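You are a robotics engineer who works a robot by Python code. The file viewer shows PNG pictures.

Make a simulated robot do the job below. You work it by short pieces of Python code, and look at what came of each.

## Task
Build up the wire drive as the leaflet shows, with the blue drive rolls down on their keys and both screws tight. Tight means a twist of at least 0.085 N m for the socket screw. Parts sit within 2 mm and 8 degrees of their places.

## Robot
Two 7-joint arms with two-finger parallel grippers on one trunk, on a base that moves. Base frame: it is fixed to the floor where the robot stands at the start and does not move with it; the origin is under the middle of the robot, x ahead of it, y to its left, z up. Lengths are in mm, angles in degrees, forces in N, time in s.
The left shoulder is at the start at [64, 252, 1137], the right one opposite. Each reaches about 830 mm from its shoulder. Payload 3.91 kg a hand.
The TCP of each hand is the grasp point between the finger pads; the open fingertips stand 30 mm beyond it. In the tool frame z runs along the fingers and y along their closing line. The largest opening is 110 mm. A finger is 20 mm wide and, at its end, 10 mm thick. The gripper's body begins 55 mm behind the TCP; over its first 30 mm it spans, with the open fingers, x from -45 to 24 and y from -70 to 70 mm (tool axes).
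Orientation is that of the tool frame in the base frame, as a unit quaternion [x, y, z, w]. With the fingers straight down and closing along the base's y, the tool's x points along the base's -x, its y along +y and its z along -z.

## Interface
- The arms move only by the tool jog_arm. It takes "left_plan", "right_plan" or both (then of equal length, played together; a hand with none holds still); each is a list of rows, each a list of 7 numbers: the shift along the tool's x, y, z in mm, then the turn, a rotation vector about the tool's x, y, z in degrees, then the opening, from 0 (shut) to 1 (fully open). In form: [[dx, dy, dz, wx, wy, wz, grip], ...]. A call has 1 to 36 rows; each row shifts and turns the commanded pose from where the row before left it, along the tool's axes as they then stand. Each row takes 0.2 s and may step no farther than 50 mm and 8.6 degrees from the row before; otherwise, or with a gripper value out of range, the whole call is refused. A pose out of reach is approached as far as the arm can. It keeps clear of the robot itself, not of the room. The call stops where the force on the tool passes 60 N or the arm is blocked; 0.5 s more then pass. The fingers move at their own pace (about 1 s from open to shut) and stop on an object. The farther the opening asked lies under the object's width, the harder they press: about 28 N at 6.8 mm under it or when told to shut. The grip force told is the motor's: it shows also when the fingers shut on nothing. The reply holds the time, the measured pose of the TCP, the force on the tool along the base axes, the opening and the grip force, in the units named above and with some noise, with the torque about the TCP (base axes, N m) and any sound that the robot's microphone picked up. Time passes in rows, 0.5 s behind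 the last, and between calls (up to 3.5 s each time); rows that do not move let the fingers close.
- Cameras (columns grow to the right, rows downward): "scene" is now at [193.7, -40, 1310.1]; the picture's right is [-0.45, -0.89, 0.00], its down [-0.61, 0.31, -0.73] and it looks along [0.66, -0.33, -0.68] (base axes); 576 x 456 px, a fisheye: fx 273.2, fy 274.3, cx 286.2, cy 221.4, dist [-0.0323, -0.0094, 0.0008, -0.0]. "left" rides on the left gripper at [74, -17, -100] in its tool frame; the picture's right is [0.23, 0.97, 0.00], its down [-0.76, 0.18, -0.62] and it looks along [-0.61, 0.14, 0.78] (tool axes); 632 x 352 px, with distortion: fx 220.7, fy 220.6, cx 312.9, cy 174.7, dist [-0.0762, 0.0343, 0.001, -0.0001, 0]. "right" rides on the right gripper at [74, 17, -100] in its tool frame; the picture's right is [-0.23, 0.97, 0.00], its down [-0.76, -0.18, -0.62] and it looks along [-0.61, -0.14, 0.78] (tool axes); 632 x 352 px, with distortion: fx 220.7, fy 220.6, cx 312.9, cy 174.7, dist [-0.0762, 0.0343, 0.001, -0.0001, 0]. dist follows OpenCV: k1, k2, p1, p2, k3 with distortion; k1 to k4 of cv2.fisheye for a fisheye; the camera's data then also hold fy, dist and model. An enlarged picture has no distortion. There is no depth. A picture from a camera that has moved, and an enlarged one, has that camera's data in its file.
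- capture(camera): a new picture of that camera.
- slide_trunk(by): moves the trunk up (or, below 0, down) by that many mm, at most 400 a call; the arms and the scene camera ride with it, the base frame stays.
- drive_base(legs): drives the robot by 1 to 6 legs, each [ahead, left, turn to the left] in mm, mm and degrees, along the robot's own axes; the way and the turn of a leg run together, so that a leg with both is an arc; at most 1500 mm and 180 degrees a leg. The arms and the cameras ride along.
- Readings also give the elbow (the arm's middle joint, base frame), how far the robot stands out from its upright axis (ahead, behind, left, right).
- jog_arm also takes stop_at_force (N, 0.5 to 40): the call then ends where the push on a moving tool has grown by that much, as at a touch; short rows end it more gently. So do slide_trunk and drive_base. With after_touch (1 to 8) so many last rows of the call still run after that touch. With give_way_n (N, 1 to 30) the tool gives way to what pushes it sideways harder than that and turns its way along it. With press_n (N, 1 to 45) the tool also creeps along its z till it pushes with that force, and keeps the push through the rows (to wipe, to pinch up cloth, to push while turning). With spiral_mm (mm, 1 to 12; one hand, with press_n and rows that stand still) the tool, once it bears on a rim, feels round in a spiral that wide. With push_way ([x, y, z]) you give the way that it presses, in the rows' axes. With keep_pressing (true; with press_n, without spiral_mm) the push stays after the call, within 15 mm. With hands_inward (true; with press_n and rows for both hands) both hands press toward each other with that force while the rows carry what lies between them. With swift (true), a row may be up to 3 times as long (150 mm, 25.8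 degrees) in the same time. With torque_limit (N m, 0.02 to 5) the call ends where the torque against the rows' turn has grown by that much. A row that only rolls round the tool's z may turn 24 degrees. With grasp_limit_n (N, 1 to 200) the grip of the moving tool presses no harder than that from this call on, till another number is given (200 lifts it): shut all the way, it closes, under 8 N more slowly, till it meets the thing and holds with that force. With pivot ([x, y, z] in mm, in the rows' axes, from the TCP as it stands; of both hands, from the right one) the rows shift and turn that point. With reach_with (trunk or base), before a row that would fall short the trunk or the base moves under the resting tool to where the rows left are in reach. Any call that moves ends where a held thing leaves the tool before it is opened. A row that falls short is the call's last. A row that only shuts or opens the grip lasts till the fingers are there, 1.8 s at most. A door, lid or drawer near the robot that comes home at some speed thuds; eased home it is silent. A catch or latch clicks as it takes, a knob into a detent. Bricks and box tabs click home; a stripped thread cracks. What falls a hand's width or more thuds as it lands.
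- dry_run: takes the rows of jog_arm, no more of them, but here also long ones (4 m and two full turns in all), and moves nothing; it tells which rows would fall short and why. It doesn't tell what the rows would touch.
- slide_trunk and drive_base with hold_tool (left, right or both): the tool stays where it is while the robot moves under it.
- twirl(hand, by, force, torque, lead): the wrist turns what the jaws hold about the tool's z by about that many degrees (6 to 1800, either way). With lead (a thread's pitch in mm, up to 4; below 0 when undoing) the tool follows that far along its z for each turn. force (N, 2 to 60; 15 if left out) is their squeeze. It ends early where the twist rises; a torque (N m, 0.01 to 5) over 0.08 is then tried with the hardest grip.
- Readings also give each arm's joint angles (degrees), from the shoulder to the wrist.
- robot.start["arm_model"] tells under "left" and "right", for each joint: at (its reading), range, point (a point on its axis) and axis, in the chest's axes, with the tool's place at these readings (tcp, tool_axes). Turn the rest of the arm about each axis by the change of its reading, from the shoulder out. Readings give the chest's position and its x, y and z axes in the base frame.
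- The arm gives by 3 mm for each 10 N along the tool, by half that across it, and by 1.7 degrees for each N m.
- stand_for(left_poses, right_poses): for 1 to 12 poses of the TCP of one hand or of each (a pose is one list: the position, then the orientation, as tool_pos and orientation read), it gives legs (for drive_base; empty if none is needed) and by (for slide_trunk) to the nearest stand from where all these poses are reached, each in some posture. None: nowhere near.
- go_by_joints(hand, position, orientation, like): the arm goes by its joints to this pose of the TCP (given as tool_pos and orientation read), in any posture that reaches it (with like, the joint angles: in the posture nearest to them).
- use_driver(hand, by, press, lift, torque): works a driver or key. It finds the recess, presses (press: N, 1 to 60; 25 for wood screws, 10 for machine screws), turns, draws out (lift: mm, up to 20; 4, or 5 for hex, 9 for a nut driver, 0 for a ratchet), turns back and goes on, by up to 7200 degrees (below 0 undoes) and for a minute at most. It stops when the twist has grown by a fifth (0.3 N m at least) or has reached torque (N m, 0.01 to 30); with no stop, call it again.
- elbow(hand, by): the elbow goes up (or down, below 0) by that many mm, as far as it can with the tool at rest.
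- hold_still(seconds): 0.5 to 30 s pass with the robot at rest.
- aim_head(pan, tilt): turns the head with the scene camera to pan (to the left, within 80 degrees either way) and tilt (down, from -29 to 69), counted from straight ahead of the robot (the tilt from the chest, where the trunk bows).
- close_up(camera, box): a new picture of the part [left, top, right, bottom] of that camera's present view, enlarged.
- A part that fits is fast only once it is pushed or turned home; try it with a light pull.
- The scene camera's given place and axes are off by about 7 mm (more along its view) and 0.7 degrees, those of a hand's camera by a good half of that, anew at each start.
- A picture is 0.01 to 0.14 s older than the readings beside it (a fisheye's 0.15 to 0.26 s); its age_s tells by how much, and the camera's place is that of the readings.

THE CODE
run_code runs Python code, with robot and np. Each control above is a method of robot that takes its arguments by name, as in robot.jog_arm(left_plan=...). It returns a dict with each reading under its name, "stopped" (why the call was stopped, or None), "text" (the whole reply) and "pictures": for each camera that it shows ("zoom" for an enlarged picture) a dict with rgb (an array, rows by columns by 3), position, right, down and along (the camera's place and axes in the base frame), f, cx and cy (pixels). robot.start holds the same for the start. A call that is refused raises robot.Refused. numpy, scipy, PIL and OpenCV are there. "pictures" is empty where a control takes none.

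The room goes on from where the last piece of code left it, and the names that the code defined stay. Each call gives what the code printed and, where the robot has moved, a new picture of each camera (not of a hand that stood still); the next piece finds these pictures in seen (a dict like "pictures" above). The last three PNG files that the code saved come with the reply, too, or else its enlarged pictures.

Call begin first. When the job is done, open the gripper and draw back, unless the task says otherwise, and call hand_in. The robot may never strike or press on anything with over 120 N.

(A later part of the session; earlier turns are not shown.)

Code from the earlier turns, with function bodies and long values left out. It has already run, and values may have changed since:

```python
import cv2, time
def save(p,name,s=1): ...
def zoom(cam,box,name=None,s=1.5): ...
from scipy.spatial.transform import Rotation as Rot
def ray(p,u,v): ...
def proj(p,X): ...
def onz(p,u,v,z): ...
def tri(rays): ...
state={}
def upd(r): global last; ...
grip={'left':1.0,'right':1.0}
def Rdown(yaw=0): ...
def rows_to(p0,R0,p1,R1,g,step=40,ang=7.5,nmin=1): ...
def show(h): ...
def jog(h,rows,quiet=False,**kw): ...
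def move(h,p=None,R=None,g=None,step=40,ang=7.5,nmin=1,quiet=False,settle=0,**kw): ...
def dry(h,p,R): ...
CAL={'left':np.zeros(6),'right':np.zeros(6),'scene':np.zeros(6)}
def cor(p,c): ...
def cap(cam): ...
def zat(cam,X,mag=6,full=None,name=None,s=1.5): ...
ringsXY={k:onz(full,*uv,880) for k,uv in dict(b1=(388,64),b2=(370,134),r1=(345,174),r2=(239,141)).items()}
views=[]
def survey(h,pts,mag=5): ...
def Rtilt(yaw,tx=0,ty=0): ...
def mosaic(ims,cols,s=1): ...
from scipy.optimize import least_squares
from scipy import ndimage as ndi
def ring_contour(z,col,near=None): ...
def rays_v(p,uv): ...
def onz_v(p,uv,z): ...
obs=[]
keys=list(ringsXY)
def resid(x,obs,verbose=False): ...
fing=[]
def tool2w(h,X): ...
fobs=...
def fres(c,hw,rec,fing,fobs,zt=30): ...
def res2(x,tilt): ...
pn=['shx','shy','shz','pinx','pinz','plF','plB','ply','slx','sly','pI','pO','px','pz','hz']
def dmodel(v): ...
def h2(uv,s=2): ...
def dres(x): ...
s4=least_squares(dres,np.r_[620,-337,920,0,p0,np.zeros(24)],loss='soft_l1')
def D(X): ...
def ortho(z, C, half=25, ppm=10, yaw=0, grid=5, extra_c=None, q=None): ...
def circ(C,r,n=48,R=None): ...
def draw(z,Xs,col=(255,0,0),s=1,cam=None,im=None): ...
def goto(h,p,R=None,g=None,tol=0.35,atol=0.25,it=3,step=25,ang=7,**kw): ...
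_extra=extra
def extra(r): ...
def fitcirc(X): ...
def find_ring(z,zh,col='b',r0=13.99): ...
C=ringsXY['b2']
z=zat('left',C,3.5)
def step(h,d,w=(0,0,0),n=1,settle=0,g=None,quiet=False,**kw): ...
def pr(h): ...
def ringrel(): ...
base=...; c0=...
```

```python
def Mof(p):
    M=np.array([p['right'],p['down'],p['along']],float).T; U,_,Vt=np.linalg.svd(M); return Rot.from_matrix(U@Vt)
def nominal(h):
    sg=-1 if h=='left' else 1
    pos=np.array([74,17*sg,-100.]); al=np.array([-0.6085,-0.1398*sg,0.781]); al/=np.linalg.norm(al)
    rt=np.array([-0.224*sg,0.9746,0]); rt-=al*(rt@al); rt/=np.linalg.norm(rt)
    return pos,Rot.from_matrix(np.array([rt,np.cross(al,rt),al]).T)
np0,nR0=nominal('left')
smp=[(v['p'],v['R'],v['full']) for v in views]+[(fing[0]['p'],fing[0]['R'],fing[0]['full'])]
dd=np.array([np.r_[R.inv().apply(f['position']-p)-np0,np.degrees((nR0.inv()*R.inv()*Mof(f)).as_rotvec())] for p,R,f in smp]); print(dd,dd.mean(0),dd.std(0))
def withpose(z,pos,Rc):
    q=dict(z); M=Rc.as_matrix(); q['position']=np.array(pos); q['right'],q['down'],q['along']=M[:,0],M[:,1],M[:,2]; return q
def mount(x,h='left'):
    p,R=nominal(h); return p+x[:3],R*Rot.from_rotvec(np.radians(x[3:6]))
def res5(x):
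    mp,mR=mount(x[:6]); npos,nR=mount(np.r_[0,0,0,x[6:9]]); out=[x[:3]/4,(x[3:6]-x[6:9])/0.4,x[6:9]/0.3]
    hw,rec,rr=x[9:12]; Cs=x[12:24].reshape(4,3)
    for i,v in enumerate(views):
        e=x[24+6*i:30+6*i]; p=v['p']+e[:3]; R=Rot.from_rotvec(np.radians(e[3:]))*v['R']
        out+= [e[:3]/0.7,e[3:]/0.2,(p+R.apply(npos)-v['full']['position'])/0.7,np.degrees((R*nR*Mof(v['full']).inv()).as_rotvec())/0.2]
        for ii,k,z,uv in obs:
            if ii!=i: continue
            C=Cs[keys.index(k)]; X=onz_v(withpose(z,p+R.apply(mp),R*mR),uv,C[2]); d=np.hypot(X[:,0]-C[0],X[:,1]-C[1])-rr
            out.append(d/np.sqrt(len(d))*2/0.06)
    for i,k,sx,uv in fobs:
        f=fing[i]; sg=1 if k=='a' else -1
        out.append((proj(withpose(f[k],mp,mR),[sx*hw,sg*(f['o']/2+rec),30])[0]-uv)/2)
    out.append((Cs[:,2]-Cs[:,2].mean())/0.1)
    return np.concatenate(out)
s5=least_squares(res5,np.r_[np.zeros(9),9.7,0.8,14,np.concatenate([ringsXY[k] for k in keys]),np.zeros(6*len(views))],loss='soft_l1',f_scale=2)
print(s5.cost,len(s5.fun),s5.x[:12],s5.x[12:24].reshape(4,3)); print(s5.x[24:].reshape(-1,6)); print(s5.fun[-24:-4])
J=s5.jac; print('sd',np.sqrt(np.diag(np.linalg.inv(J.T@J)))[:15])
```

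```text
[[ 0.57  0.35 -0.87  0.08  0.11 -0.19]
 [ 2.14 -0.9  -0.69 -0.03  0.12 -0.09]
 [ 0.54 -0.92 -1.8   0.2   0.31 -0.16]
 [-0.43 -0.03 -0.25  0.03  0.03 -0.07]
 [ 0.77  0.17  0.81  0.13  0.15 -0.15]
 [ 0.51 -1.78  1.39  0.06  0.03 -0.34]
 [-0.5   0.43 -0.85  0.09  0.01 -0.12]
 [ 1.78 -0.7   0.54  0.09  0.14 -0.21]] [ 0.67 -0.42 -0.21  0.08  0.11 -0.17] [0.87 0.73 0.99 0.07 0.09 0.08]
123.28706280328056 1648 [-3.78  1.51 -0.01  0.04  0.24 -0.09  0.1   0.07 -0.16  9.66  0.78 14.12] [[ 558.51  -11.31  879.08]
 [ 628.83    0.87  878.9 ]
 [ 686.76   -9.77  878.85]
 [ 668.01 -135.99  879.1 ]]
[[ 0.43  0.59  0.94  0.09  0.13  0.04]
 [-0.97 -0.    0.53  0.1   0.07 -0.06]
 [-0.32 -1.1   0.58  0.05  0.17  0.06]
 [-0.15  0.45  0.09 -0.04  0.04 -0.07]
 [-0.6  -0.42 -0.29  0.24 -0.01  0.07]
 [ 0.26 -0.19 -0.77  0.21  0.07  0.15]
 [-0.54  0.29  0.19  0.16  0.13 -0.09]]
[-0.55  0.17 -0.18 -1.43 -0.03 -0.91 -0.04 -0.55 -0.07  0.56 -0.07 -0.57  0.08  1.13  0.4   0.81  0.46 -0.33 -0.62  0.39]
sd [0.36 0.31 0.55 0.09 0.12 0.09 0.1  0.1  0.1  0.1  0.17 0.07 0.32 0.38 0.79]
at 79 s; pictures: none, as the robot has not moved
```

```python
MOUNT={'left':mount(s5.x[:6]),'right':mount(np.zeros(6),'right')}
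NOM={'left':mount(np.r_[0,0,0,s5.x[6:9]])}
RR=s5.x[11]
for j,k in enumerate(keys): ringsXY[k]=s5.x[12+3*j:15+3*j].copy()
# equivalent correction for old pictures
nR=NOM['left'][1]; CAL['left']=np.r_[nR.inv().apply(MOUNT['left'][0]-NOM['left'][0]),np.degrees((nR.inv()*MOUNT['left'][1]).as_rotvec())]
print(CAL['left'])
s4=least_squares(dres,s4.x,loss='soft_l1')
print(s4.x[:4],{k:float(v) for k,v in zip(pn,np.round(s4.x[4:19],2))});print(s4.x[19:].reshape(-1,6))
D0=s4.x[:3].copy(); DY=s4.x[3]; DM=dmodel(s4.x[4:19]); DR=Rot.from_euler('z',DY,degrees=True)
est={h:dict(p=state[h]['p'].copy(),R=state[h]['R'],P=0.5,PR=0.02,lastm=state[h]['p'].copy()) for h in ('left','right')}
def reset(h): est[h]=dict(p=state[h]['p'].copy(),R=state[h]['R'],P=0.6,PR=0.03,lastm=state[h]['p'].copy())
def show(h):
    s=state[h]; e=est[h]; zz=e['R'].apply([0,0,1]); yy=e['R'].apply([0,1,0])
    print(h,'est',e['p'],'meas',s['p'],'z',np.round(zz,3).tolist(),'yaw %.1f'%np.degrees(np.arctan2(-yy[0],yy[1])),'F',np.array(last.get(h+'_mean force',s['F'])),'M',s['M'],'op',s['op'],'gf',s['gf'],'| stop:',last.get('stopped'))
def jog(h,rows,quiet=False,**kw):
    r=upd(robot.jog_arm(**{h+'_plan':rows},**kw)); grip[h]=rows[-1][6]; e=est[h]; s=state[h]
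    special=any(k in kw for k in ('press_n','give_way_n','spiral_mm','pivot'))
    dist=0;ang=0
    for w in rows:
        e['p']=e['p']+e['R'].apply(w[:3]); e['R']=e['R']*Rot.from_rotvec(np.radians(w[3:6])); dist+=np.linalg.norm(w[:3]); ang+=np.linalg.norm(w[3:6])
    if r['stopped'] or special or (np.linalg.norm(e['p']-s['p'])>6): reset(h)
    else:
        e['P']+=(0.005*dist+0.01*ang)**2+(0.01 if dist else 0); e['PR']+=(0.001*dist+0.004*ang)**2+(0.002 if dist else 0)
        if np.linalg.norm(s['p']-e['lastm'])>0.4 and np.linalg.norm(s['F'])<3:
            K=e['P']/(e['P']+0.6); e['p']=e['p']+K*(s['p']-e['p']); e['P']*=1-K
            K=e['PR']/(e['PR']+0.02); e['R']=Rot.from_rotvec(K*(s['R']*e['R'].inv()).as_rotvec())*e['R']; e['PR']*=1-K
        e['lastm']=s['p'].copy()
    if not quiet: show(h)
    x=extra(r)
    if x: print('   ',x)
    return r
def move(h,p=None,R=None,g=None,step=30,ang=7.5,nmin=1,quiet=False,settle=0,**kw):
    s=est[h]
    p=s['p'] if p is None else p; R=s['R'] if R is None else R; g=grip[h] if g is None else g
    rows=rows_to(s['p'],s['R'],p,R,g,step,ang,nmin)+[[0,0,0,0,0,0,float(g)]]*settle
    for i in range(0,len(rows),36):
        r=jog(h,rows[i:i+36],quiet=quiet or i+36<len(rows),**kw)
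        if r['stopped']: break
    return r
def goto(h,p,R=None,g=None,step=25,ang=7,**kw):
    R=est[h]['R'] if R is None else R
    r=move(h,p,R,g,step=step,ang=ang,quiet=True,**kw)
    if not r['stopped']: r=move(h,p,R,g,quiet=True,settle=1,**kw)
    show(h); return r
def step(h,d,w=(0,0,0),n=1,settle=0,g=None,quiet=False,**kw):
    R=est[h]['R']; g=grip[h] if g is None else g
    rows=rows_to(est[h]['p'],R,est[h]['p']+np.array(d,float),Rot.from_rotvec(np.radians(np.array(w,float)))*R,g,49,8.5,n)
    return jog(h,rows+[[0,0,0,0,0,0,float(g)]]*settle,quiet=quiet,**kw)
Z6=np.zeros(6)
def posed(z,h):
    if h=='scene':
        q=cor(z,'scene')
    else:
        e=est[h]; q=withpose(z,e['p']+e['R'].apply(MOUNT[h][0]),e['R']*MOUNT[h][1]); q['tp']=e['p'].copy(); q['tR']=e['R']
    q['cam']=Z6; q['hand']=h; return q
FULL={}
def look(h,X,mag=4):
    if h not in FULL or h=='scene': FULL[h]=cap(h)
    full=posed(FULL[h],h); H,W=full['rgb'].shape[:2]
    u,v=proj(full,X)[0]
    w,hh=(W/mag,H/mag) if h!='scene' else (W/mag,W/mag)
    u=min(max(u,w/2),W-w/2); v=min(max(v,hh/2),H-hh/2)
    return posed(zoom(h,[u-w/2,v-hh/2,u+w/2,v+hh/2]),h)
def T2W(h,X): return est[h]['p']+est[h]['R'].apply(np.array(X,float))
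def W2T(h,X): return est[h]['R'].inv().apply(np.array(X,float)-est[h]['p'])
C=ringsXY['b2']
goto('left',[C[0],C[1],925],Rtilt(46.3),g=0.48)
z=look('left',C,3.5); print(find_ring(z,879,r0=RR)); save(z,'a.png',1.5)
```

```text
[ 0.62  3.15  2.5  -0.07  0.17  0.07]
[ 651.82 -338.95  911.08    6.57] {'shx': 18.64, 'shy': 34.76, 'shz': 26.65, 'pinx': -18.58, 'pinz': 34.9, 'plF': -49.53, 'plB': 48.92, 'ply': 80.82, 'slx': 4.42, 'sly': 9.54, 'pI': 69.61, 'pO': 81.09, 'px': 7.6, 'pz': 25.55, 'hz': 17.96}
[[ 0.5   0.62  0.43 -0.12 -0.23 -0.23]
 [ 0.4   0.1  -0.24  0.03 -0.23 -0.1 ]
 [ 0.42 -1.17 -0.5   0.07  0.02 -0.23]
 [ 1.94  4.37  2.57 -0.46 -0.46  0.61]]
left est [628.89   0.81 924.77] meas [629.    0.7 924.3] z [0.001, -0.002, -1.0] yaw 46.3 F [-0.4  0.1 -0.1] M [ 0.03 -0.01  0.01] op 52.6 gf 0.1 | stop: None
(array([629.41,   1.31, 879.  ]), np.float64(13.982343796365802), array([629.79,   1.93, 877.52]))
at 80 s; pictures: scene, left, a.png
```

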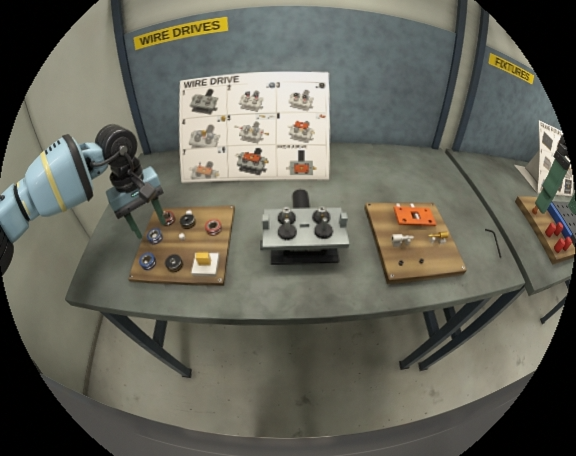

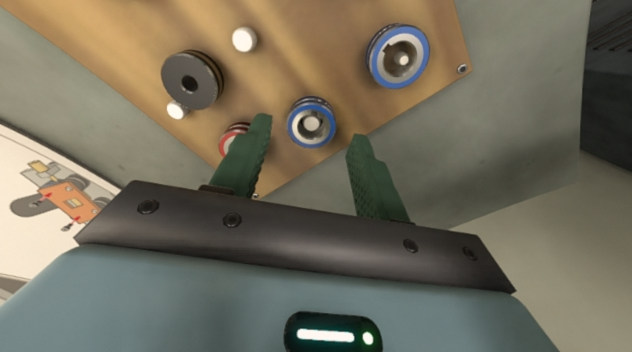

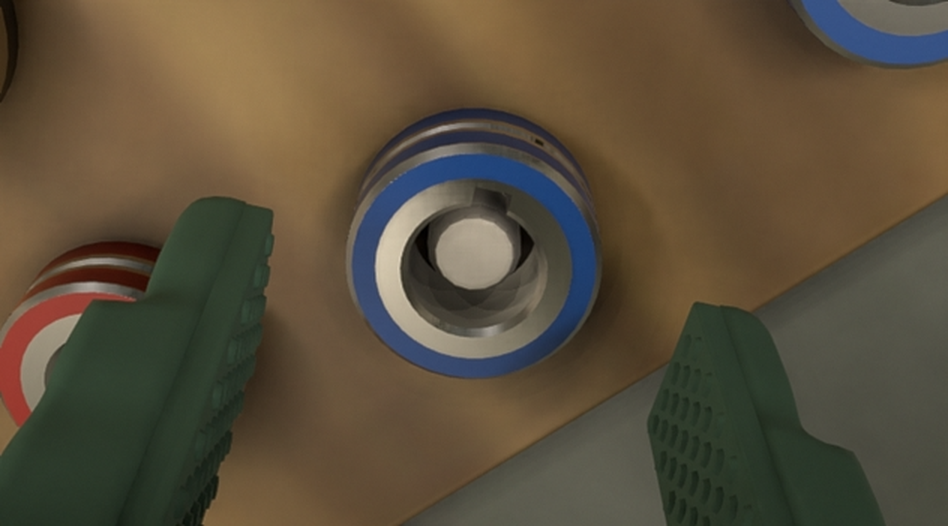

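```python
r=move('left',[629.4,1.3,896],Rtilt(46.3),g=0.45,step=8,stop_at_force=6)
if not r['stopped']:
    jog('left',[[0,0,0,0,0,0,0.0]]*3)
    z=look('left',T2W('left',[0,0,18]),3.5); a,rr,b=find_ring(z,879,r0=14.05); print(a,rr,b,W2T('left',b)); save(z,'a.png',1.5)
```

```text
left est [629.7    1.19 896.  ] meas [630.5   0.9 896. ] z [-0.0, -0.002, -1.0] yaw 46.3 F [0.2 1.  0.1] M [-0.04  0.02  0.  ] op 49.4 gf 0.0 | stop: None
left est [629.53   0.93 896.09] meas [628.9  -0.  896.4] z [-0.0, -0.001, -1.0] yaw 46.3 F [0.05 0.15 0.06] M [0.01 0.02 0.01] op 35.1 gf 27.9 | stop: None
[629.48   0.53 879.  ] 13.987873440906414 [629.65   0.8  878.48] [ 0.   -0.18 17.61]
at 83 s; pictures: scene, left, a.png
```

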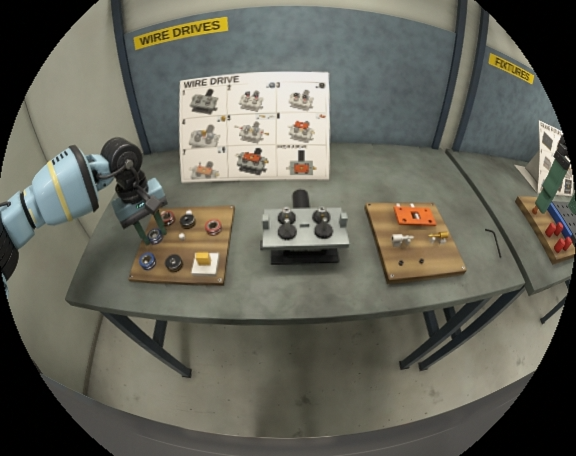

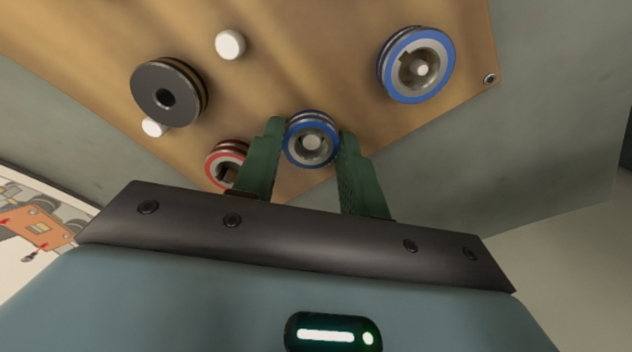

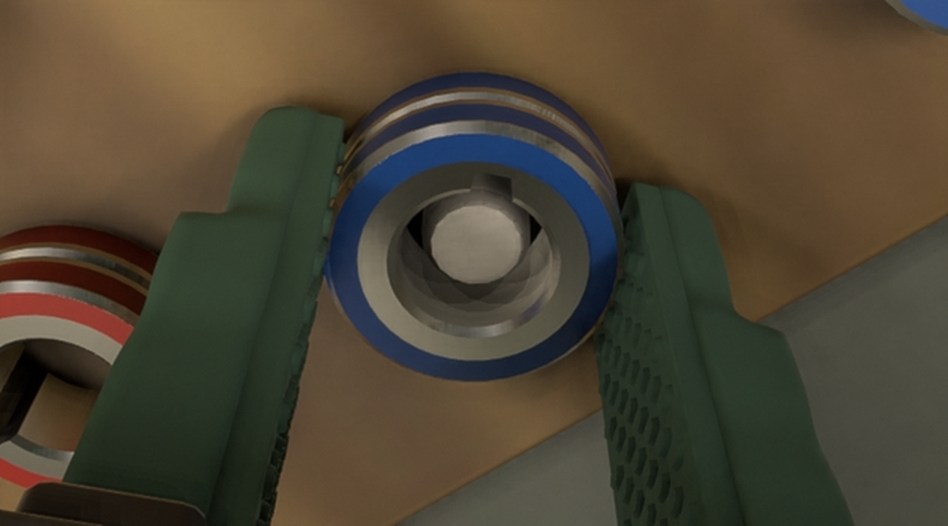

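```python
r=step('left',[0,0,25],n=5,stop_at_force=8)
move('left',[629,0,1015],quiet=True)
t=D('shR')
move('left',[t[0],t[1],1015],Rtilt(DY),quiet=True)
goto('left',[t[0],t[1],t[2]+33.3+18],Rtilt(DY))
z=look('left',T2W('left',[0,0,18]),3.5); zh=T2W('left',[0,0,17.6])[2]; a,rr,b=find_ring(z,zh,r0=14.05); print(W2T('left',a),rr,W2T('left',b))
save(ortho(z,T2W('left',[0,0,17.6]),20,15,DY),'b.png')
def dlines():
    L=[[ 'plFL','plFR','plBR','plBL','plFL'],['slFL','slFR','slBR','slBL','slFL'],['LtFI','LtFO','LtBO','LtBI','LtFI','LbFI','LbFO'],['RtFI','RtFO','RtBO','RtBI','RtFI','RbFI','RbFO']]
    out=[np.array([D(k) for k in l]) for l in L]
    for k in ('pinL','pinR'): out.append(circ(D(k),3.3))
    for k in ('shL','shR'): out+= [circ(D(k),8),circ(D(k),3.3)]
    return out
z=look('left',D([0,0,15]),2.2); save(draw(z,dlines(),s=2),'a.png')
```

```text
left est [629.32   1.09 920.66] meas [628.5   1.7 919. ] z [-0.0, 0.0, -1.0] yaw 46.3 F [ 0.8  0.  -0.6] M [ 0.   -0.03  0.02] op 35.1 gf 27.7 | stop: None
left est [ 674.51 -371.3   988.85] meas [ 674.9 -371.2  988.5] z [-0.001, 0.001, -1.0] yaw 6.5 F [-0.2  0.2 -1.1] M [0.   0.03 0.03] op 35.1 gf 27.6 | stop: None
[ 0.08 -0.14 17.6 ] 14.139373419967 [ 0.52 -0.24 16.86]
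at 90 s; pictures: scene, left, b.png, a.png
```

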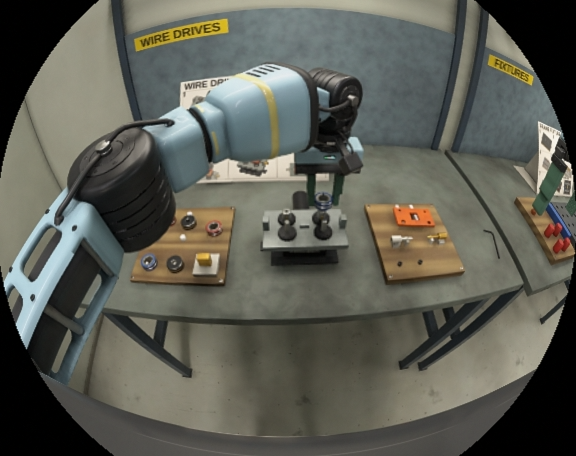

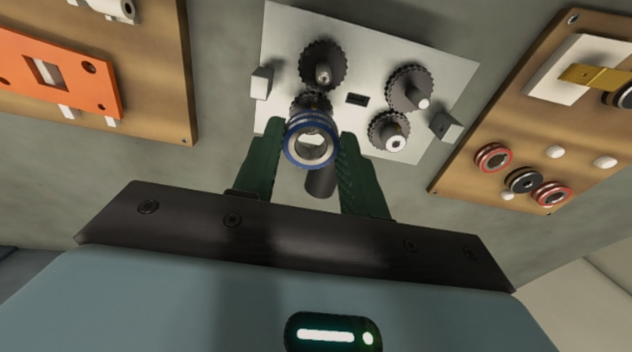

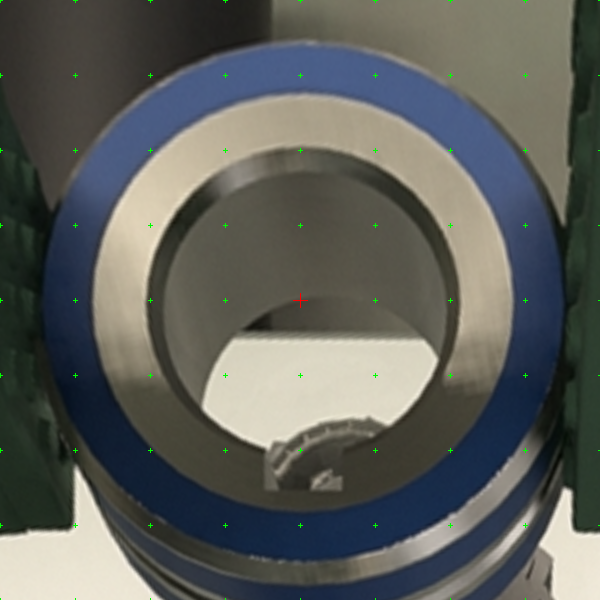

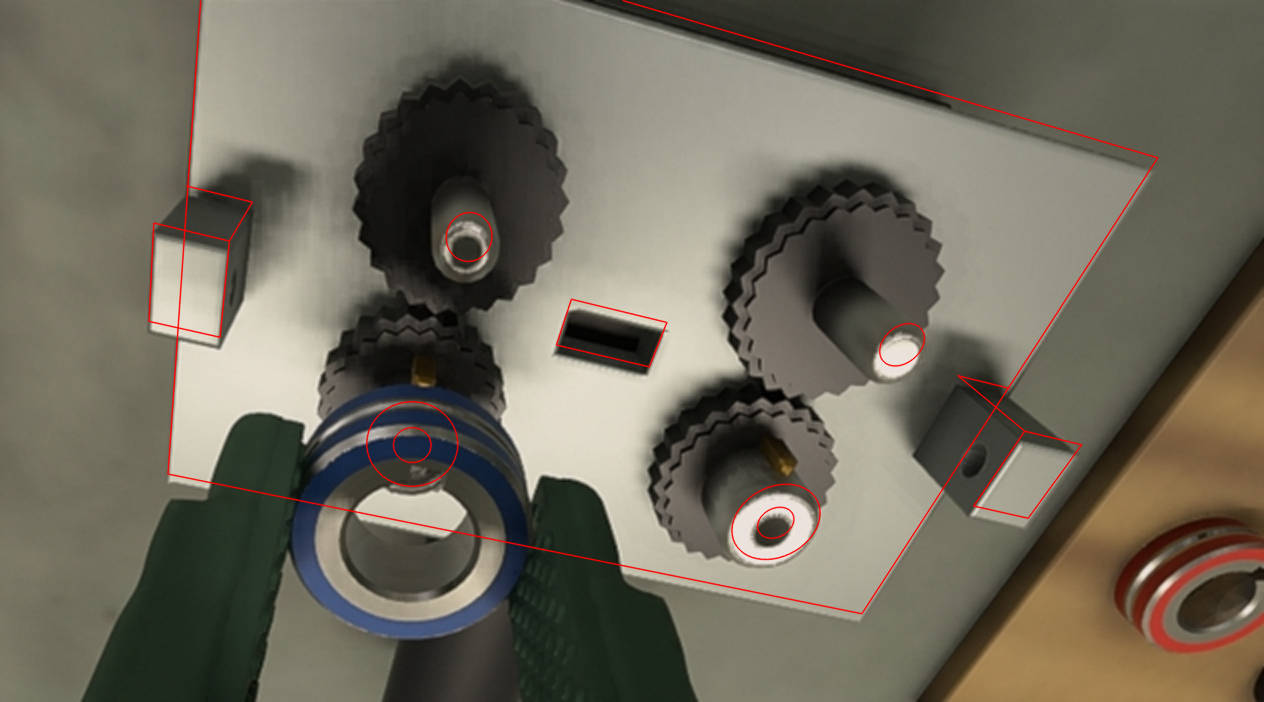

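```python
def seg(a,b,sp=2.0,m=1.0):
    a=np.array(a,float);b=np.array(b,float);L=np.linalg.norm(b-a);t=(b-a)/L
    s=np.arange(m,L-m+1e-6,sp); return a+s[:,None]*t, np.tile(t,(len(s),1))
def cir(c,r,n=24,ax='z'):
    a=np.linspace(0,2*np.pi,n,endpoint=False)
    if ax=='z': return np.array(c)+r*np.c_[np.cos(a),np.sin(a),0*a], np.c_[-np.sin(a),np.cos(a),0*a]
    return np.array(c)+r*np.c_[np.cos(a),0*a,np.sin(a)], np.c_[-np.sin(a),0*a,np.cos(a)]
def drive_edges(slot=True,shafts=('shL','shR')):
    E=[]
    for l,sp in ((['plFL','plFR','plBR','plBL','plFL'],2.5),(['LtFI','LtFO','LtBO','LtBI','LtFI'],1.2),(['RtFI','RtFO','RtBO','RtBI','RtFI'],1.2))+(((['slFL','slFR','slBR','slBL','slFL'],1.5),) if slot else ()):
        for a,b in zip(l[:-1],l[1:]): E.append(seg(DM[a],DM[b],sp))
    for k in shafts: E.append(cir(DM[k],3.3,16))
    return np.vstack([e[0] for e in E]),np.vstack([e[1] for e in E])
def edgefit(zs,PT,C0,R0,prior=(3,3,3,.25,.25,1),ranges=(2.5,1.2,0.6,0.4),verbose=True):
    # returns centre, rotation of the model in the frame of the pictures
    P,T=PT; x=np.zeros(6); zs=zs if isinstance(zs,list) else [zs]
    pose=lambda x:(C0+x[:3],Rot.from_rotvec(np.radians(x[3:]))*R0)
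    G=[ndi.gaussian_filter(z['rgb'].astype(np.float32),(0.7,0.7,0)) for z in zs]
    for rg in ranges:
        c,R=pose(x); X=c+R.apply(P); Ms=[]
        for z,g in zip(zs,G):
            uv=proj(z,X); t=proj(z,X+0.1*R.apply(T))-uv; t/=np.linalg.norm(t,axis=1)[:,None]+1e-9; n=np.c_[-t[:,1],t[:,0]]
            ppm=z['f']/((X-z['position'])@z['along']); k=np.median(ppm)*rg; s=np.arange(-k-1,k+1.01,0.25)
            H,W=g.shape[:2]; ok=(uv[:,0]>k+2)&(uv[:,0]<W-k-3)&(uv[:,1]>k+2)&(uv[:,1]<H-k-3)
            pr=0
            for o in (-1.5,0,1.5):
                S=uv[:,None,:]+s[None,:,None]*n[:,None,:]+o*t[:,None,:]
                pr=pr+cv2.remap(g,S[...,0].astype(np.float32),S[...,1].astype(np.float32),cv2.INTER_LINEAR)/3
            gr=np.linalg.norm(pr[:,4:]-pr[:,:-4],axis=2); ss=s[2:-2]; j=gr.argmax(1); gm=gr.max(1)
            mid=pr.mean(1); green=(mid[:,1]>1.25*mid[:,0])
            ok&=(gm>12)&(j>0)&(j<len(ss)-1)&~green
            Ms.append((z,np.where(ok)[0],(uv+ss[j][:,None]*n)[ok],n[ok],ppm[ok]))
        def res(x):
            c,R=pose(x); X=c+R.apply(P)
            return np.concatenate([((proj(z,X[i])-m)*n).sum(1)/pp/(rg/4) for z,i,m,n,pp in Ms if len(i)]+[x/np.array(prior)*2])
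        so=least_squares(res,x,loss='cauchy'); x=so.x
    r=so.fun[:-6]*ranges[-1]/4
    if verbose: print('fit',x,'n',len(r),'med',round(float(np.median(np.abs(r))),3))
    return pose(x)
def setD(c,R):
    global D0,DR,DY
    D0=c;DR=R;DY=np.degrees(np.arctan2(*R.apply([1,0,0])[[1,0]]))
def fitD(h,mag=2.2,X=None,upd_=True,**kw):
    zs=[look(h,D([0,0,15]) if X is None else X,mag)]
    c,R=edgefit(zs,drive_edges(**kw),D0,Rot.from_euler('z',DY,degrees=True))
    if upd_: setD(c,R)
    print('drive',c,'yaw %.2f'%np.degrees(np.arctan2(*R.apply([1,0,0])[[1,0]])))
    return zs[0]
z=fitD('left',shafts=('shL',)); save(draw(z,dlines(),s=2),'a.png')
print(W2T('left',D('shR')))
```

```text
fit [ 1.81  0.47 -0.01  0.36 -0.04 -0.03] n 259 med 0.105
drive [ 653.63 -338.48  911.07] yaw 6.54
[-1.63  0.03 51.31]
at 90 s; pictures: a.png
```

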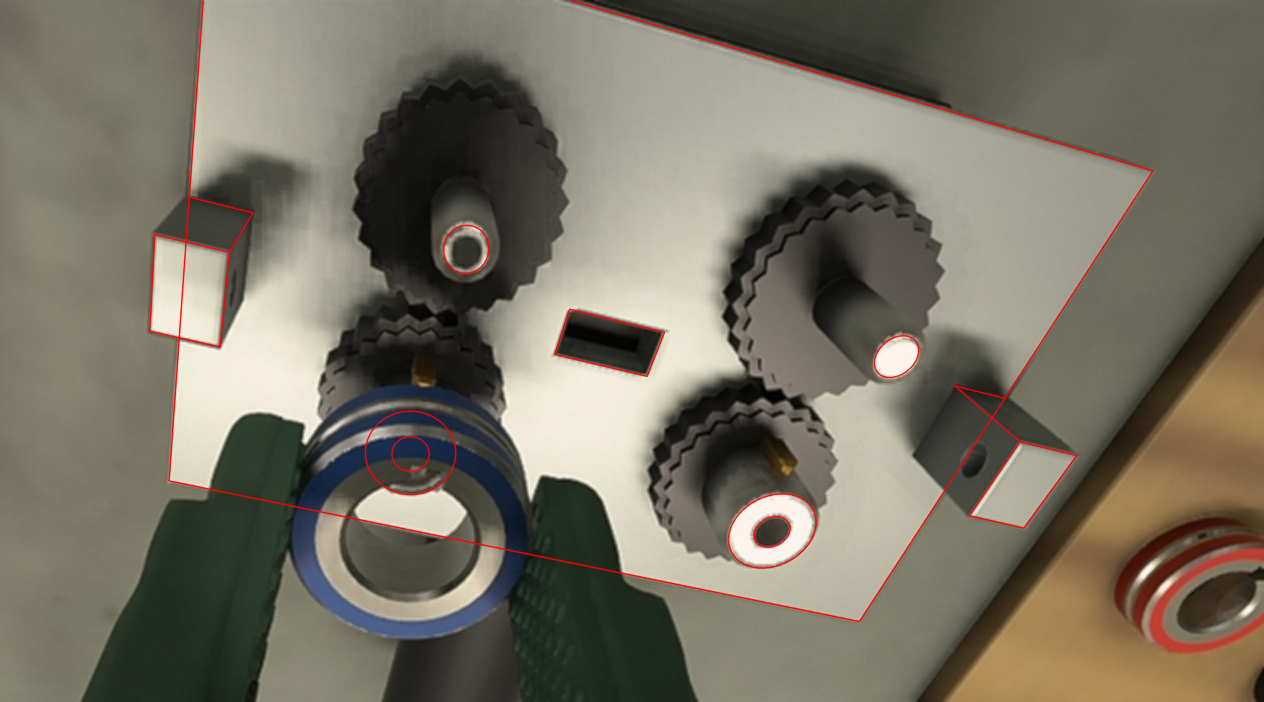

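```python
def align(h,target,toolpt,tol=0.3,it=3,**kw):
    for i in range(it+1):
        z=fitD(h,**kw)
        tg=D(target); e=tg-T2W(h,toolpt); print('  err',e)
        if np.linalg.norm(e[:2])<tol and abs(e[2])<1 or i==it: break
        step(h,e,n=max(1,int(np.linalg.norm(e)/10)+1),settle=1,quiet=True)
    return z
z=align('left','shR',[0.1,-0.15,36],shafts=('shL',))
save(draw(z,dlines(),s=2),'a.png')
z0=est['left']['p'][2]
r=step('left',[0,0,-9],n=9,stop_at_force=6,settle=2); print(z0-state['left']['p'][2])
save(look('left',T2W('left',[0,0,22]),3.5),'b.png',1.5)
```

```text
fit [-0.07  0.01  0.05  0.34 -0.1  -0.03] n 257 med 0.092
drive [ 653.56 -338.47  911.13] yaw 6.51
  err [  1.58   0.38 -15.23]
fit [-0.64  0.68 -0.64  0.02 -0.02 -0.01] n 216 med 0.078
drive [ 652.91 -337.79  910.49] yaw 6.50
  err [-0.39  1.16 -0.27]
fit [-0.05  0.49  0.06  0.06  0.03 -0.02] n 216 med 0.089
drive [ 652.86 -337.3   910.54] yaw 6.48
  err [-0.25  0.59 -0.22]
fit [ 0.78 -1.26  0.49 -0.01 -0.02 -0.08] n 215 med 0.096
drive [ 653.64 -338.56  911.04] yaw 6.41
  err [ 0.55 -1.08  0.51]
left est [ 675.93 -369.78  964.21] meas [ 677.3 -369.5  964.3] z [-0.001, 0.001, -1.0] yaw 6.4 F [ 0.9  -2.33 -0.07] M [-0.08 -0.04  0.04] op 35.1 gf 28.3 | stop: None
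8.894675324010109
at 94 s; pictures: scene, left, a.png, b.png
```

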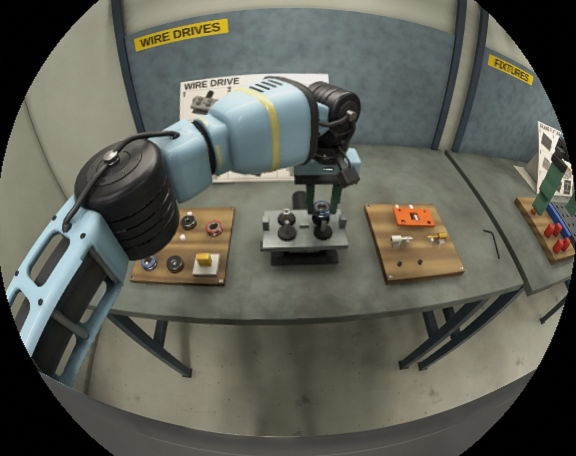

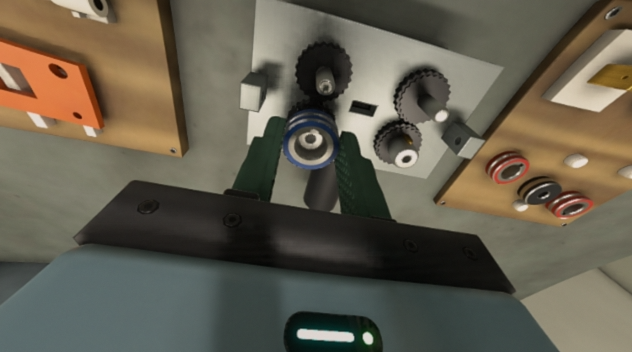

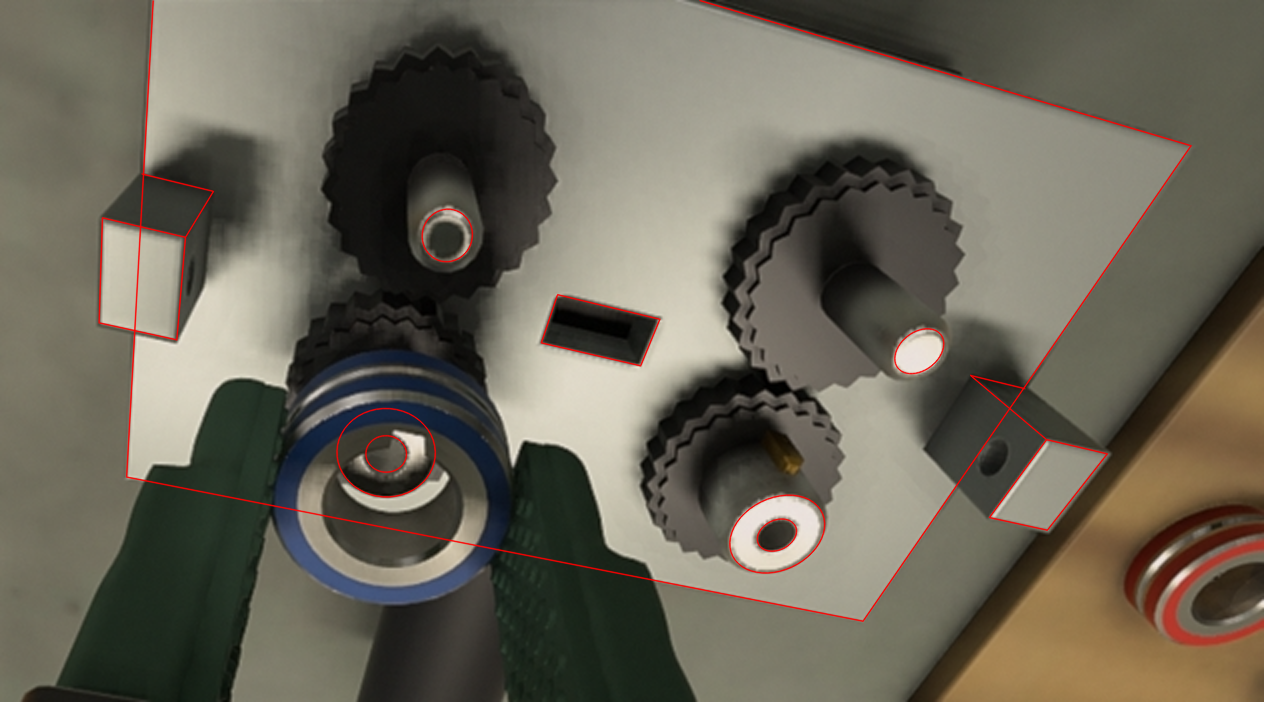

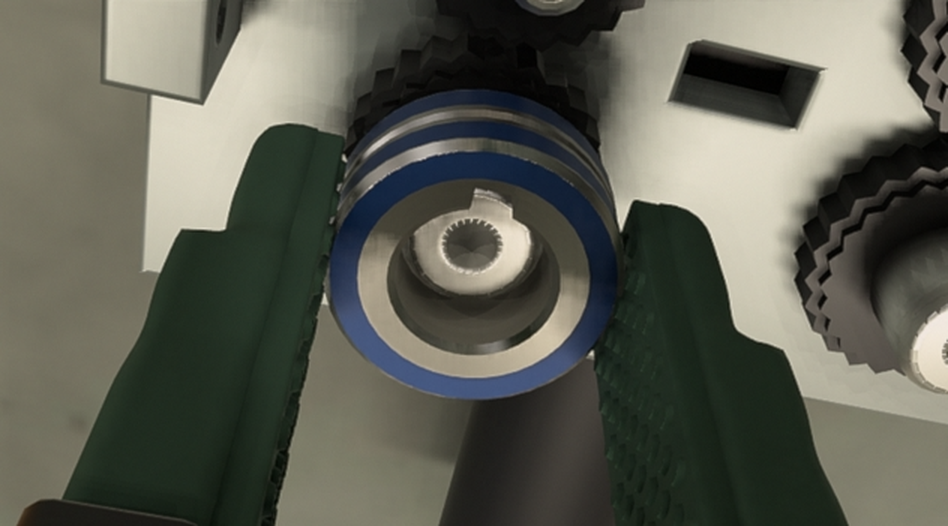

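```python
step('left',[0.2,-0.5,0],quiet=True)
r=step('left',[0,0,-13],n=13,stop_at_force=8,settle=2)
print('tool z of shaft top',W2T('left',D('shR')))
z=fitD('left',shafts=('shL',)); print(W2T('left',D('shR')))
save(look('left',T2W('left',[0,0,22]),3.5),'b.png',1.5)
save(look('scene',D('shR'),10),'a.png',1.5)
```

```text
left est [ 676.13 -370.28  951.21] meas [ 675.2 -370.8  953.4] z [-0.001, 0.001, -1.0] yaw 6.4 F [0.12 0.32 5.09] M [ 0.01 -0.11  0.01] op 35.1 gf 27.9 | stop: None
tool z of shaft top [ 0.16 -0.74 13.51]
fit [-0.1   0.48 -3.32 -0.02  0.11 -0.05] n 207 med 0.085
drive [ 653.55 -338.08  907.72] yaw 6.36
[ 0.16 -0.28 16.88]
at 98 s; pictures: scene, left, b.png, a.png
```

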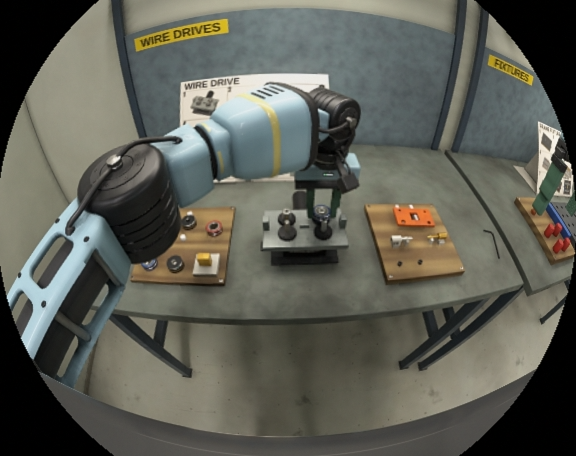

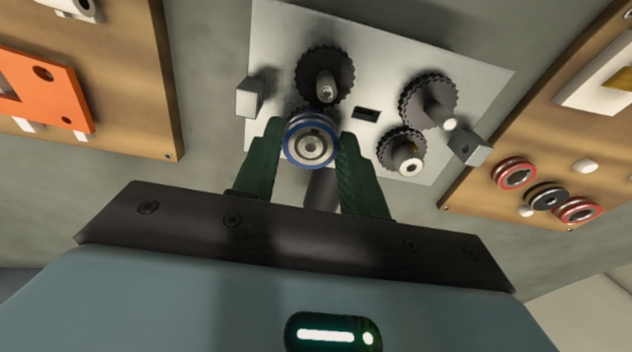

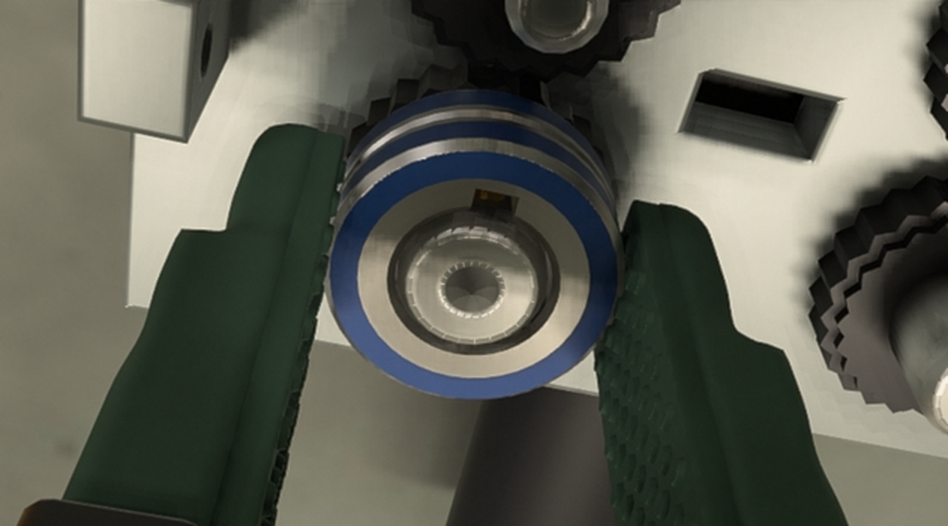

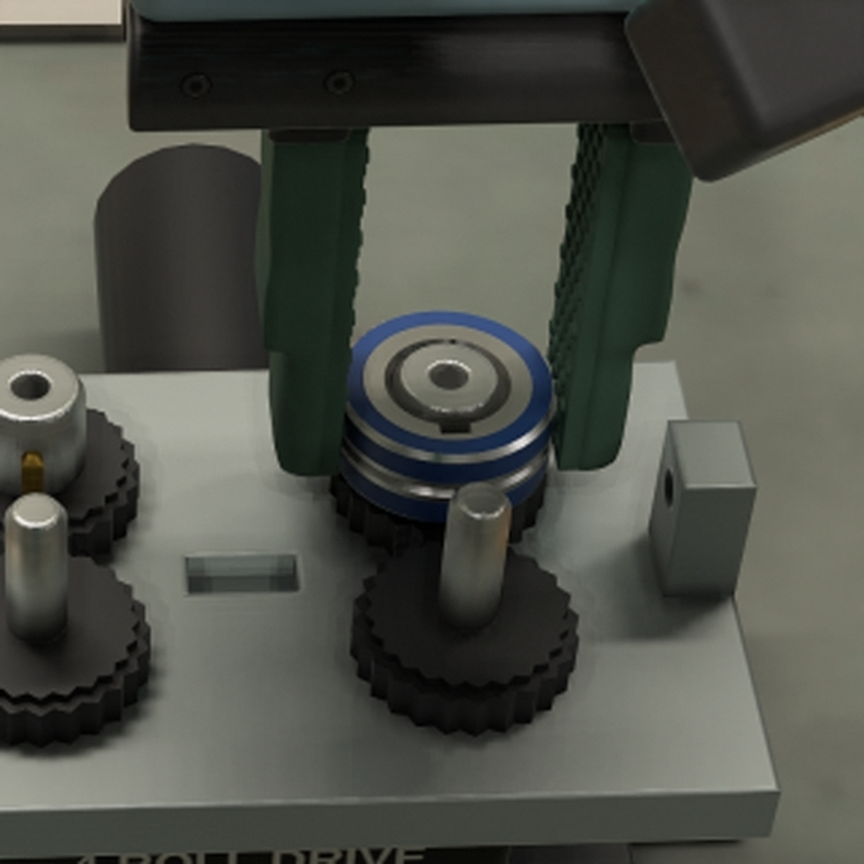

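```python
def resetD(): setD(np.array([653.3,-338.3,911.0]),Rot.from_euler('z',6.45,degrees=True))
resetD()
step('left',[0,0,1.5],quiet=True)
jog('left',[[0,0,0,0,0,0,0.42]]*2,quiet=True)
step('left',[0,0,30],n=4,stop_at_force=8)
move('left',[660,-350,1015],quiet=True)
C=ringsXY['b1']; Rg=Rtilt(6.45+109.6)
move('left',[C[0],C[1],1010],Rg,quiet=True)
goto('left',[C[0],C[1],925],Rg,g=0.45)
print(state['left']['q'])
z=look('left',C,3.5); a,rr,b=find_ring(z,878.7,r0=14.05); print(a,rr,b); save(ortho(z,a,22,12,116.05),'a.png')
```

```text
left est [ 675.9  -370.22  982.6 ] meas [ 675.1 -370.   982.2] z [-0.003, 0.002, -1.0] yaw 6.4 F [0.8 0.9 1. ] M [-0.02  0.   -0.04] op 46.4 gf 0.0 | stop: None
left est [558.54 -11.64 924.6 ] meas [558.6 -12.2 923.9] z [-0.003, 0.002, -1.0] yaw 116.0 F [0.  0.1 0.1] M [ 0.   -0.02  0.01] op 49.5 gf 0.1 | stop: None
[120.3, 54.3, -99.3, 102.0, -89.0, 84.0, -21.9]
[560.81 -12.08 878.7 ] 13.85572144724579 [560.21 -11.29 876.66]
at 107 s; pictures: scene, left, a.png
```

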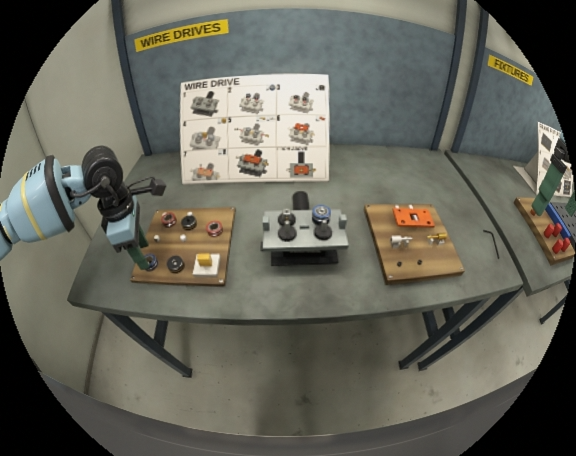

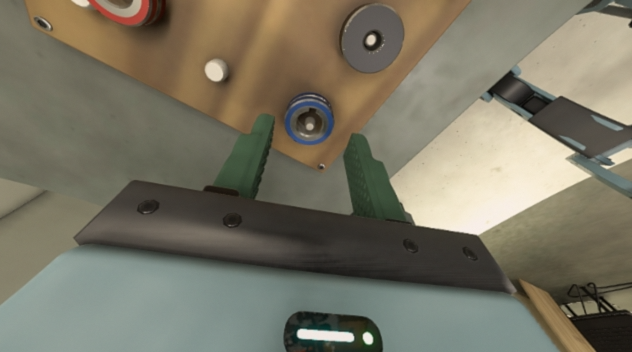

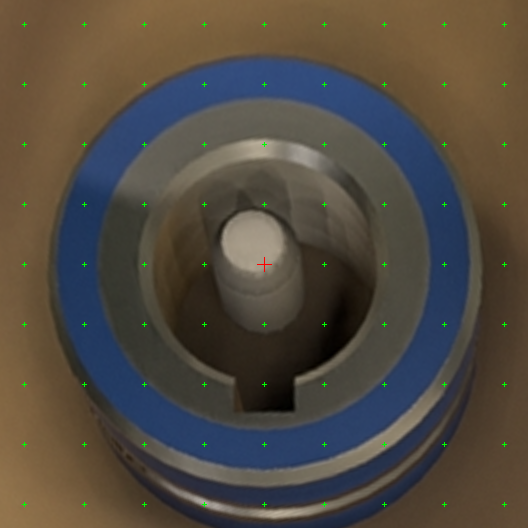

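```python
r=move('left',[560.5,-11.8,895.7],Rg,g=0.45,step=8,stop_at_force=6)
assert not r['stopped']
jog('left',[[0,0,0,0,0,0,0.0]]*3)
r=step('left',[0,0,25],n=5,stop_at_force=8)
assert not r['stopped']
move('left',[570,-20,1015],quiet=True)
t=D('shL')
move('left',[t[0],t[1],1015],Rtilt(DY),quiet=True)
goto('left',[t[0],t[1],t[2]+33.3+12],Rtilt(DY))
z=look('left',T2W('left',[0,0,18]),3.5); zh=T2W('left',[0,0,17.6])[2]; a,rr,b=find_ring(z,zh,r0=14.05); print(W2T('left',a),rr,W2T('left',b))
save(ortho(z,a,20,15,DY),'b.png')
z=fitD('left',shafts=('shR',)); save(draw(z,dlines(),s=2),'a.png'); print(W2T('left',D('shL')))
```

```text
left est [560.32 -11.51 895.73] meas [559.9 -10.8 895.8] z [-0.001, 0.003, -1.0] yaw 116.0 F [-1.4 -0.2  0.1] M [-0.04  0.03 -0.05] op 49.5 gf 0.0 | stop: None
left est [560.34 -11.41 895.72] meas [560.4 -11.1 895.7] z [0.0, 0.004, -1.0] yaw 116.0 F [0.07 0.36 0.06] M [0.03 0.01 0.  ] op 35.4 gf 28.2 | stop: None
left est [560.46 -11.07 920.91] meas [560.9  -9.8 921.6] z [0.001, 0.004, -1.0] yaw 116.0 F [-0.3  0.1 -1.2] M [ 0.02  0.01 -0.03] op 35.4 gf 27.6 | stop: None
left est [ 668.08 -301.71  983.27] meas [ 668.4 -301.8  983.9] z [0.002, -0.001, -1.0] yaw 6.6 F [-0.4 -0.1 -1.6] M [0.02 0.01 0.01] op 35.4 gf 28.5 | stop: None
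[-0.44 -0.24 17.6 ] 14.08983912374898 [-0.24 -0.29 17.27]
fit [-1.12  0.37 -1.42  0.17  0.01 -0.19] n 242 med 0.108
drive [ 652.18 -337.93  909.58] yaw 6.26
[ 1.22  0.46 46.93]
at 117 s; pictures: scene, left, b.png, a.png
```

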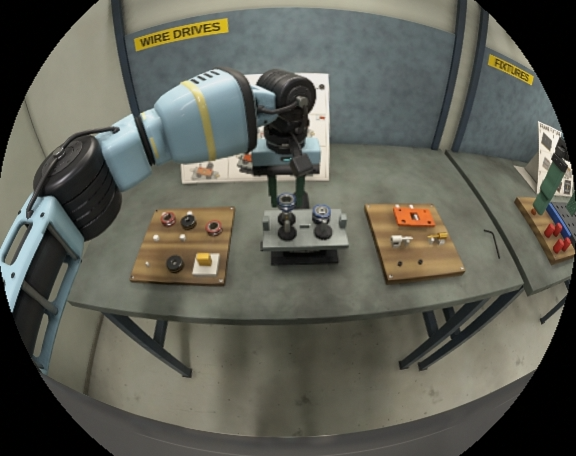

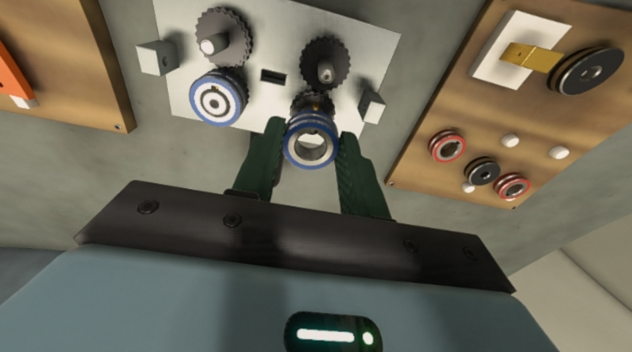

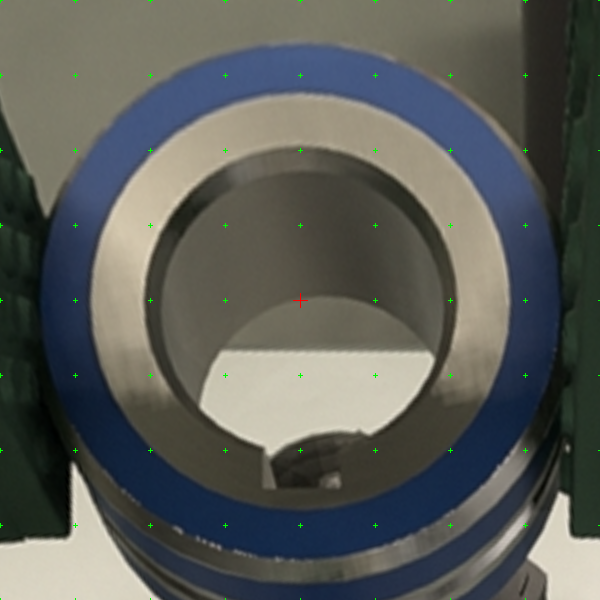

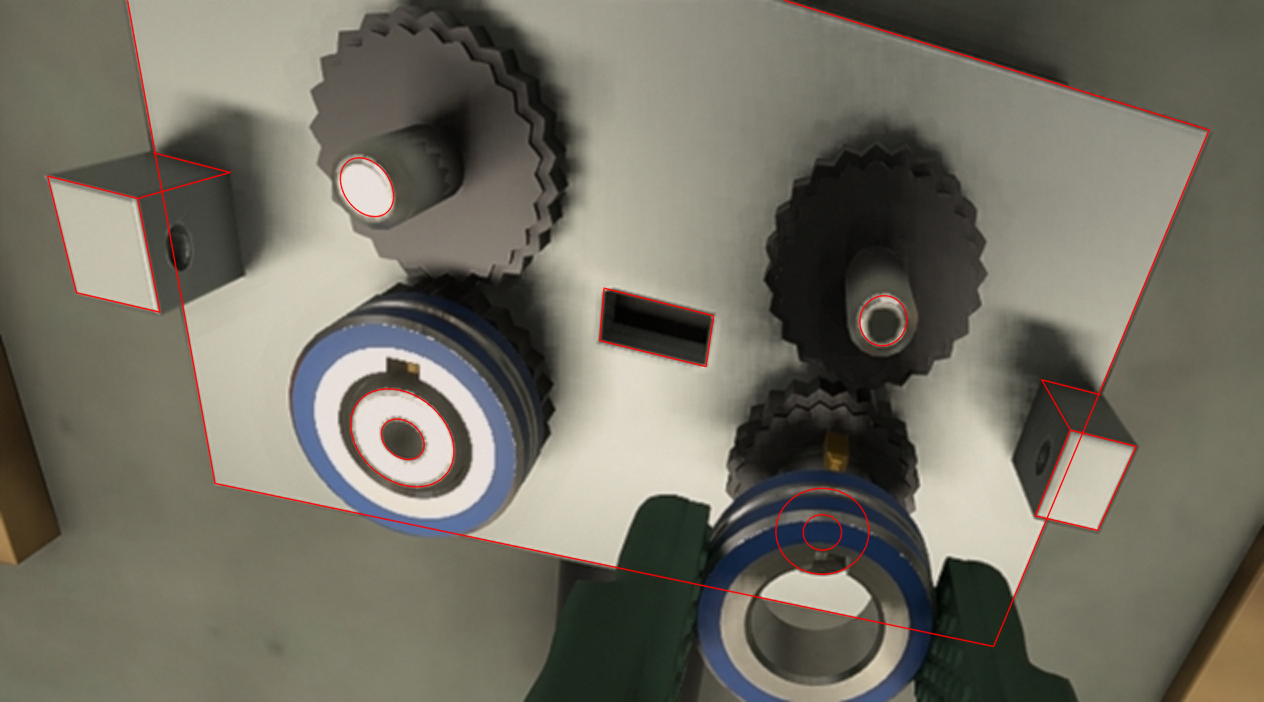

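```python
def align(h,target,toolpt,tol=0.55,it=3,**kw):
    for i in range(it+1):
        z=fitD(h,**kw)
        tg=D(target); e=tg-T2W(h,toolpt); print('  err',e)
        if np.linalg.norm(e[:2])<tol and abs(e[2])<1.2 or i==it: break
        step(h,e*(1 if np.linalg.norm(e)>3 else 0.65),n=max(1,int(np.linalg.norm(e)/10)+1),settle=1,quiet=True)
    return z
z=align('left','shL',[-0.35,-0.25,36],shafts=('shR',))
r=step('left',[0,0,-9],n=9,stop_at_force=6,settle=2)
if not r['stopped']:
    r=step('left',[0,0,-13],n=13,stop_at_force=8,settle=2)
z=fitD('left',shafts=('shR',)); print(W2T('left',D('shL')))
save(look('left',T2W('left',[0,0,22]),3.5),'b.png',1.5)
```

```text
fit [-0.02  0.02  0.01  0.14  0.03 -0.01] n 240 med 0.096
drive [ 652.16 -337.91  909.6 ] yaw 6.25
  err [ -1.63   0.55 -10.94]
fit [ 0.99 -0.15 -0.29 -0.01  0.03 -0.07] n 220 med 0.105
drive [ 653.15 -338.05  909.31] yaw 6.18
  err [ 0.9   0.14 -0.27]
fit [ 0.17  0.31  0.44  0.02 -0.01  0.08] n 217 med 0.098
drive [ 653.32 -337.75  909.75] yaw 6.26
  err [0.49 0.28 0.01]
fit [-0.45 -0.23  0.42  0.08  0.01  0.11] n 216 med 0.1
drive [ 652.87 -337.97  910.17] yaw 6.37
  err [-0.74  0.01  0.5 ]
left est [ 667.78 -301.15  963.37] meas [ 667.8 -301.2  964.7] z [0.004, -0.001, -1.0] yaw 6.7 F [-1.4  -3.38  0.25] M [-0.07  0.04  0.03] op 35.4 gf 28.0 | stop: None
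left est [ 667.78 -301.15  950.37] meas [ 668.1 -300.9  954. ] z [0.004, -0.001, -1.0] yaw 6.7 F [-2.93 -1.63  6.  ] M [0.01 0.01 0.04] op 35.4 gf 28.0 | stop: None
fit [ 0.49 -0.06 -3.89  0.18  0.1   0.05] n 187 med 0.09
drive [ 653.37 -338.03  906.28] yaw 6.42
[-0.18 -0.34 17.35]
at 125 s; pictures: scene, left, b.png
```

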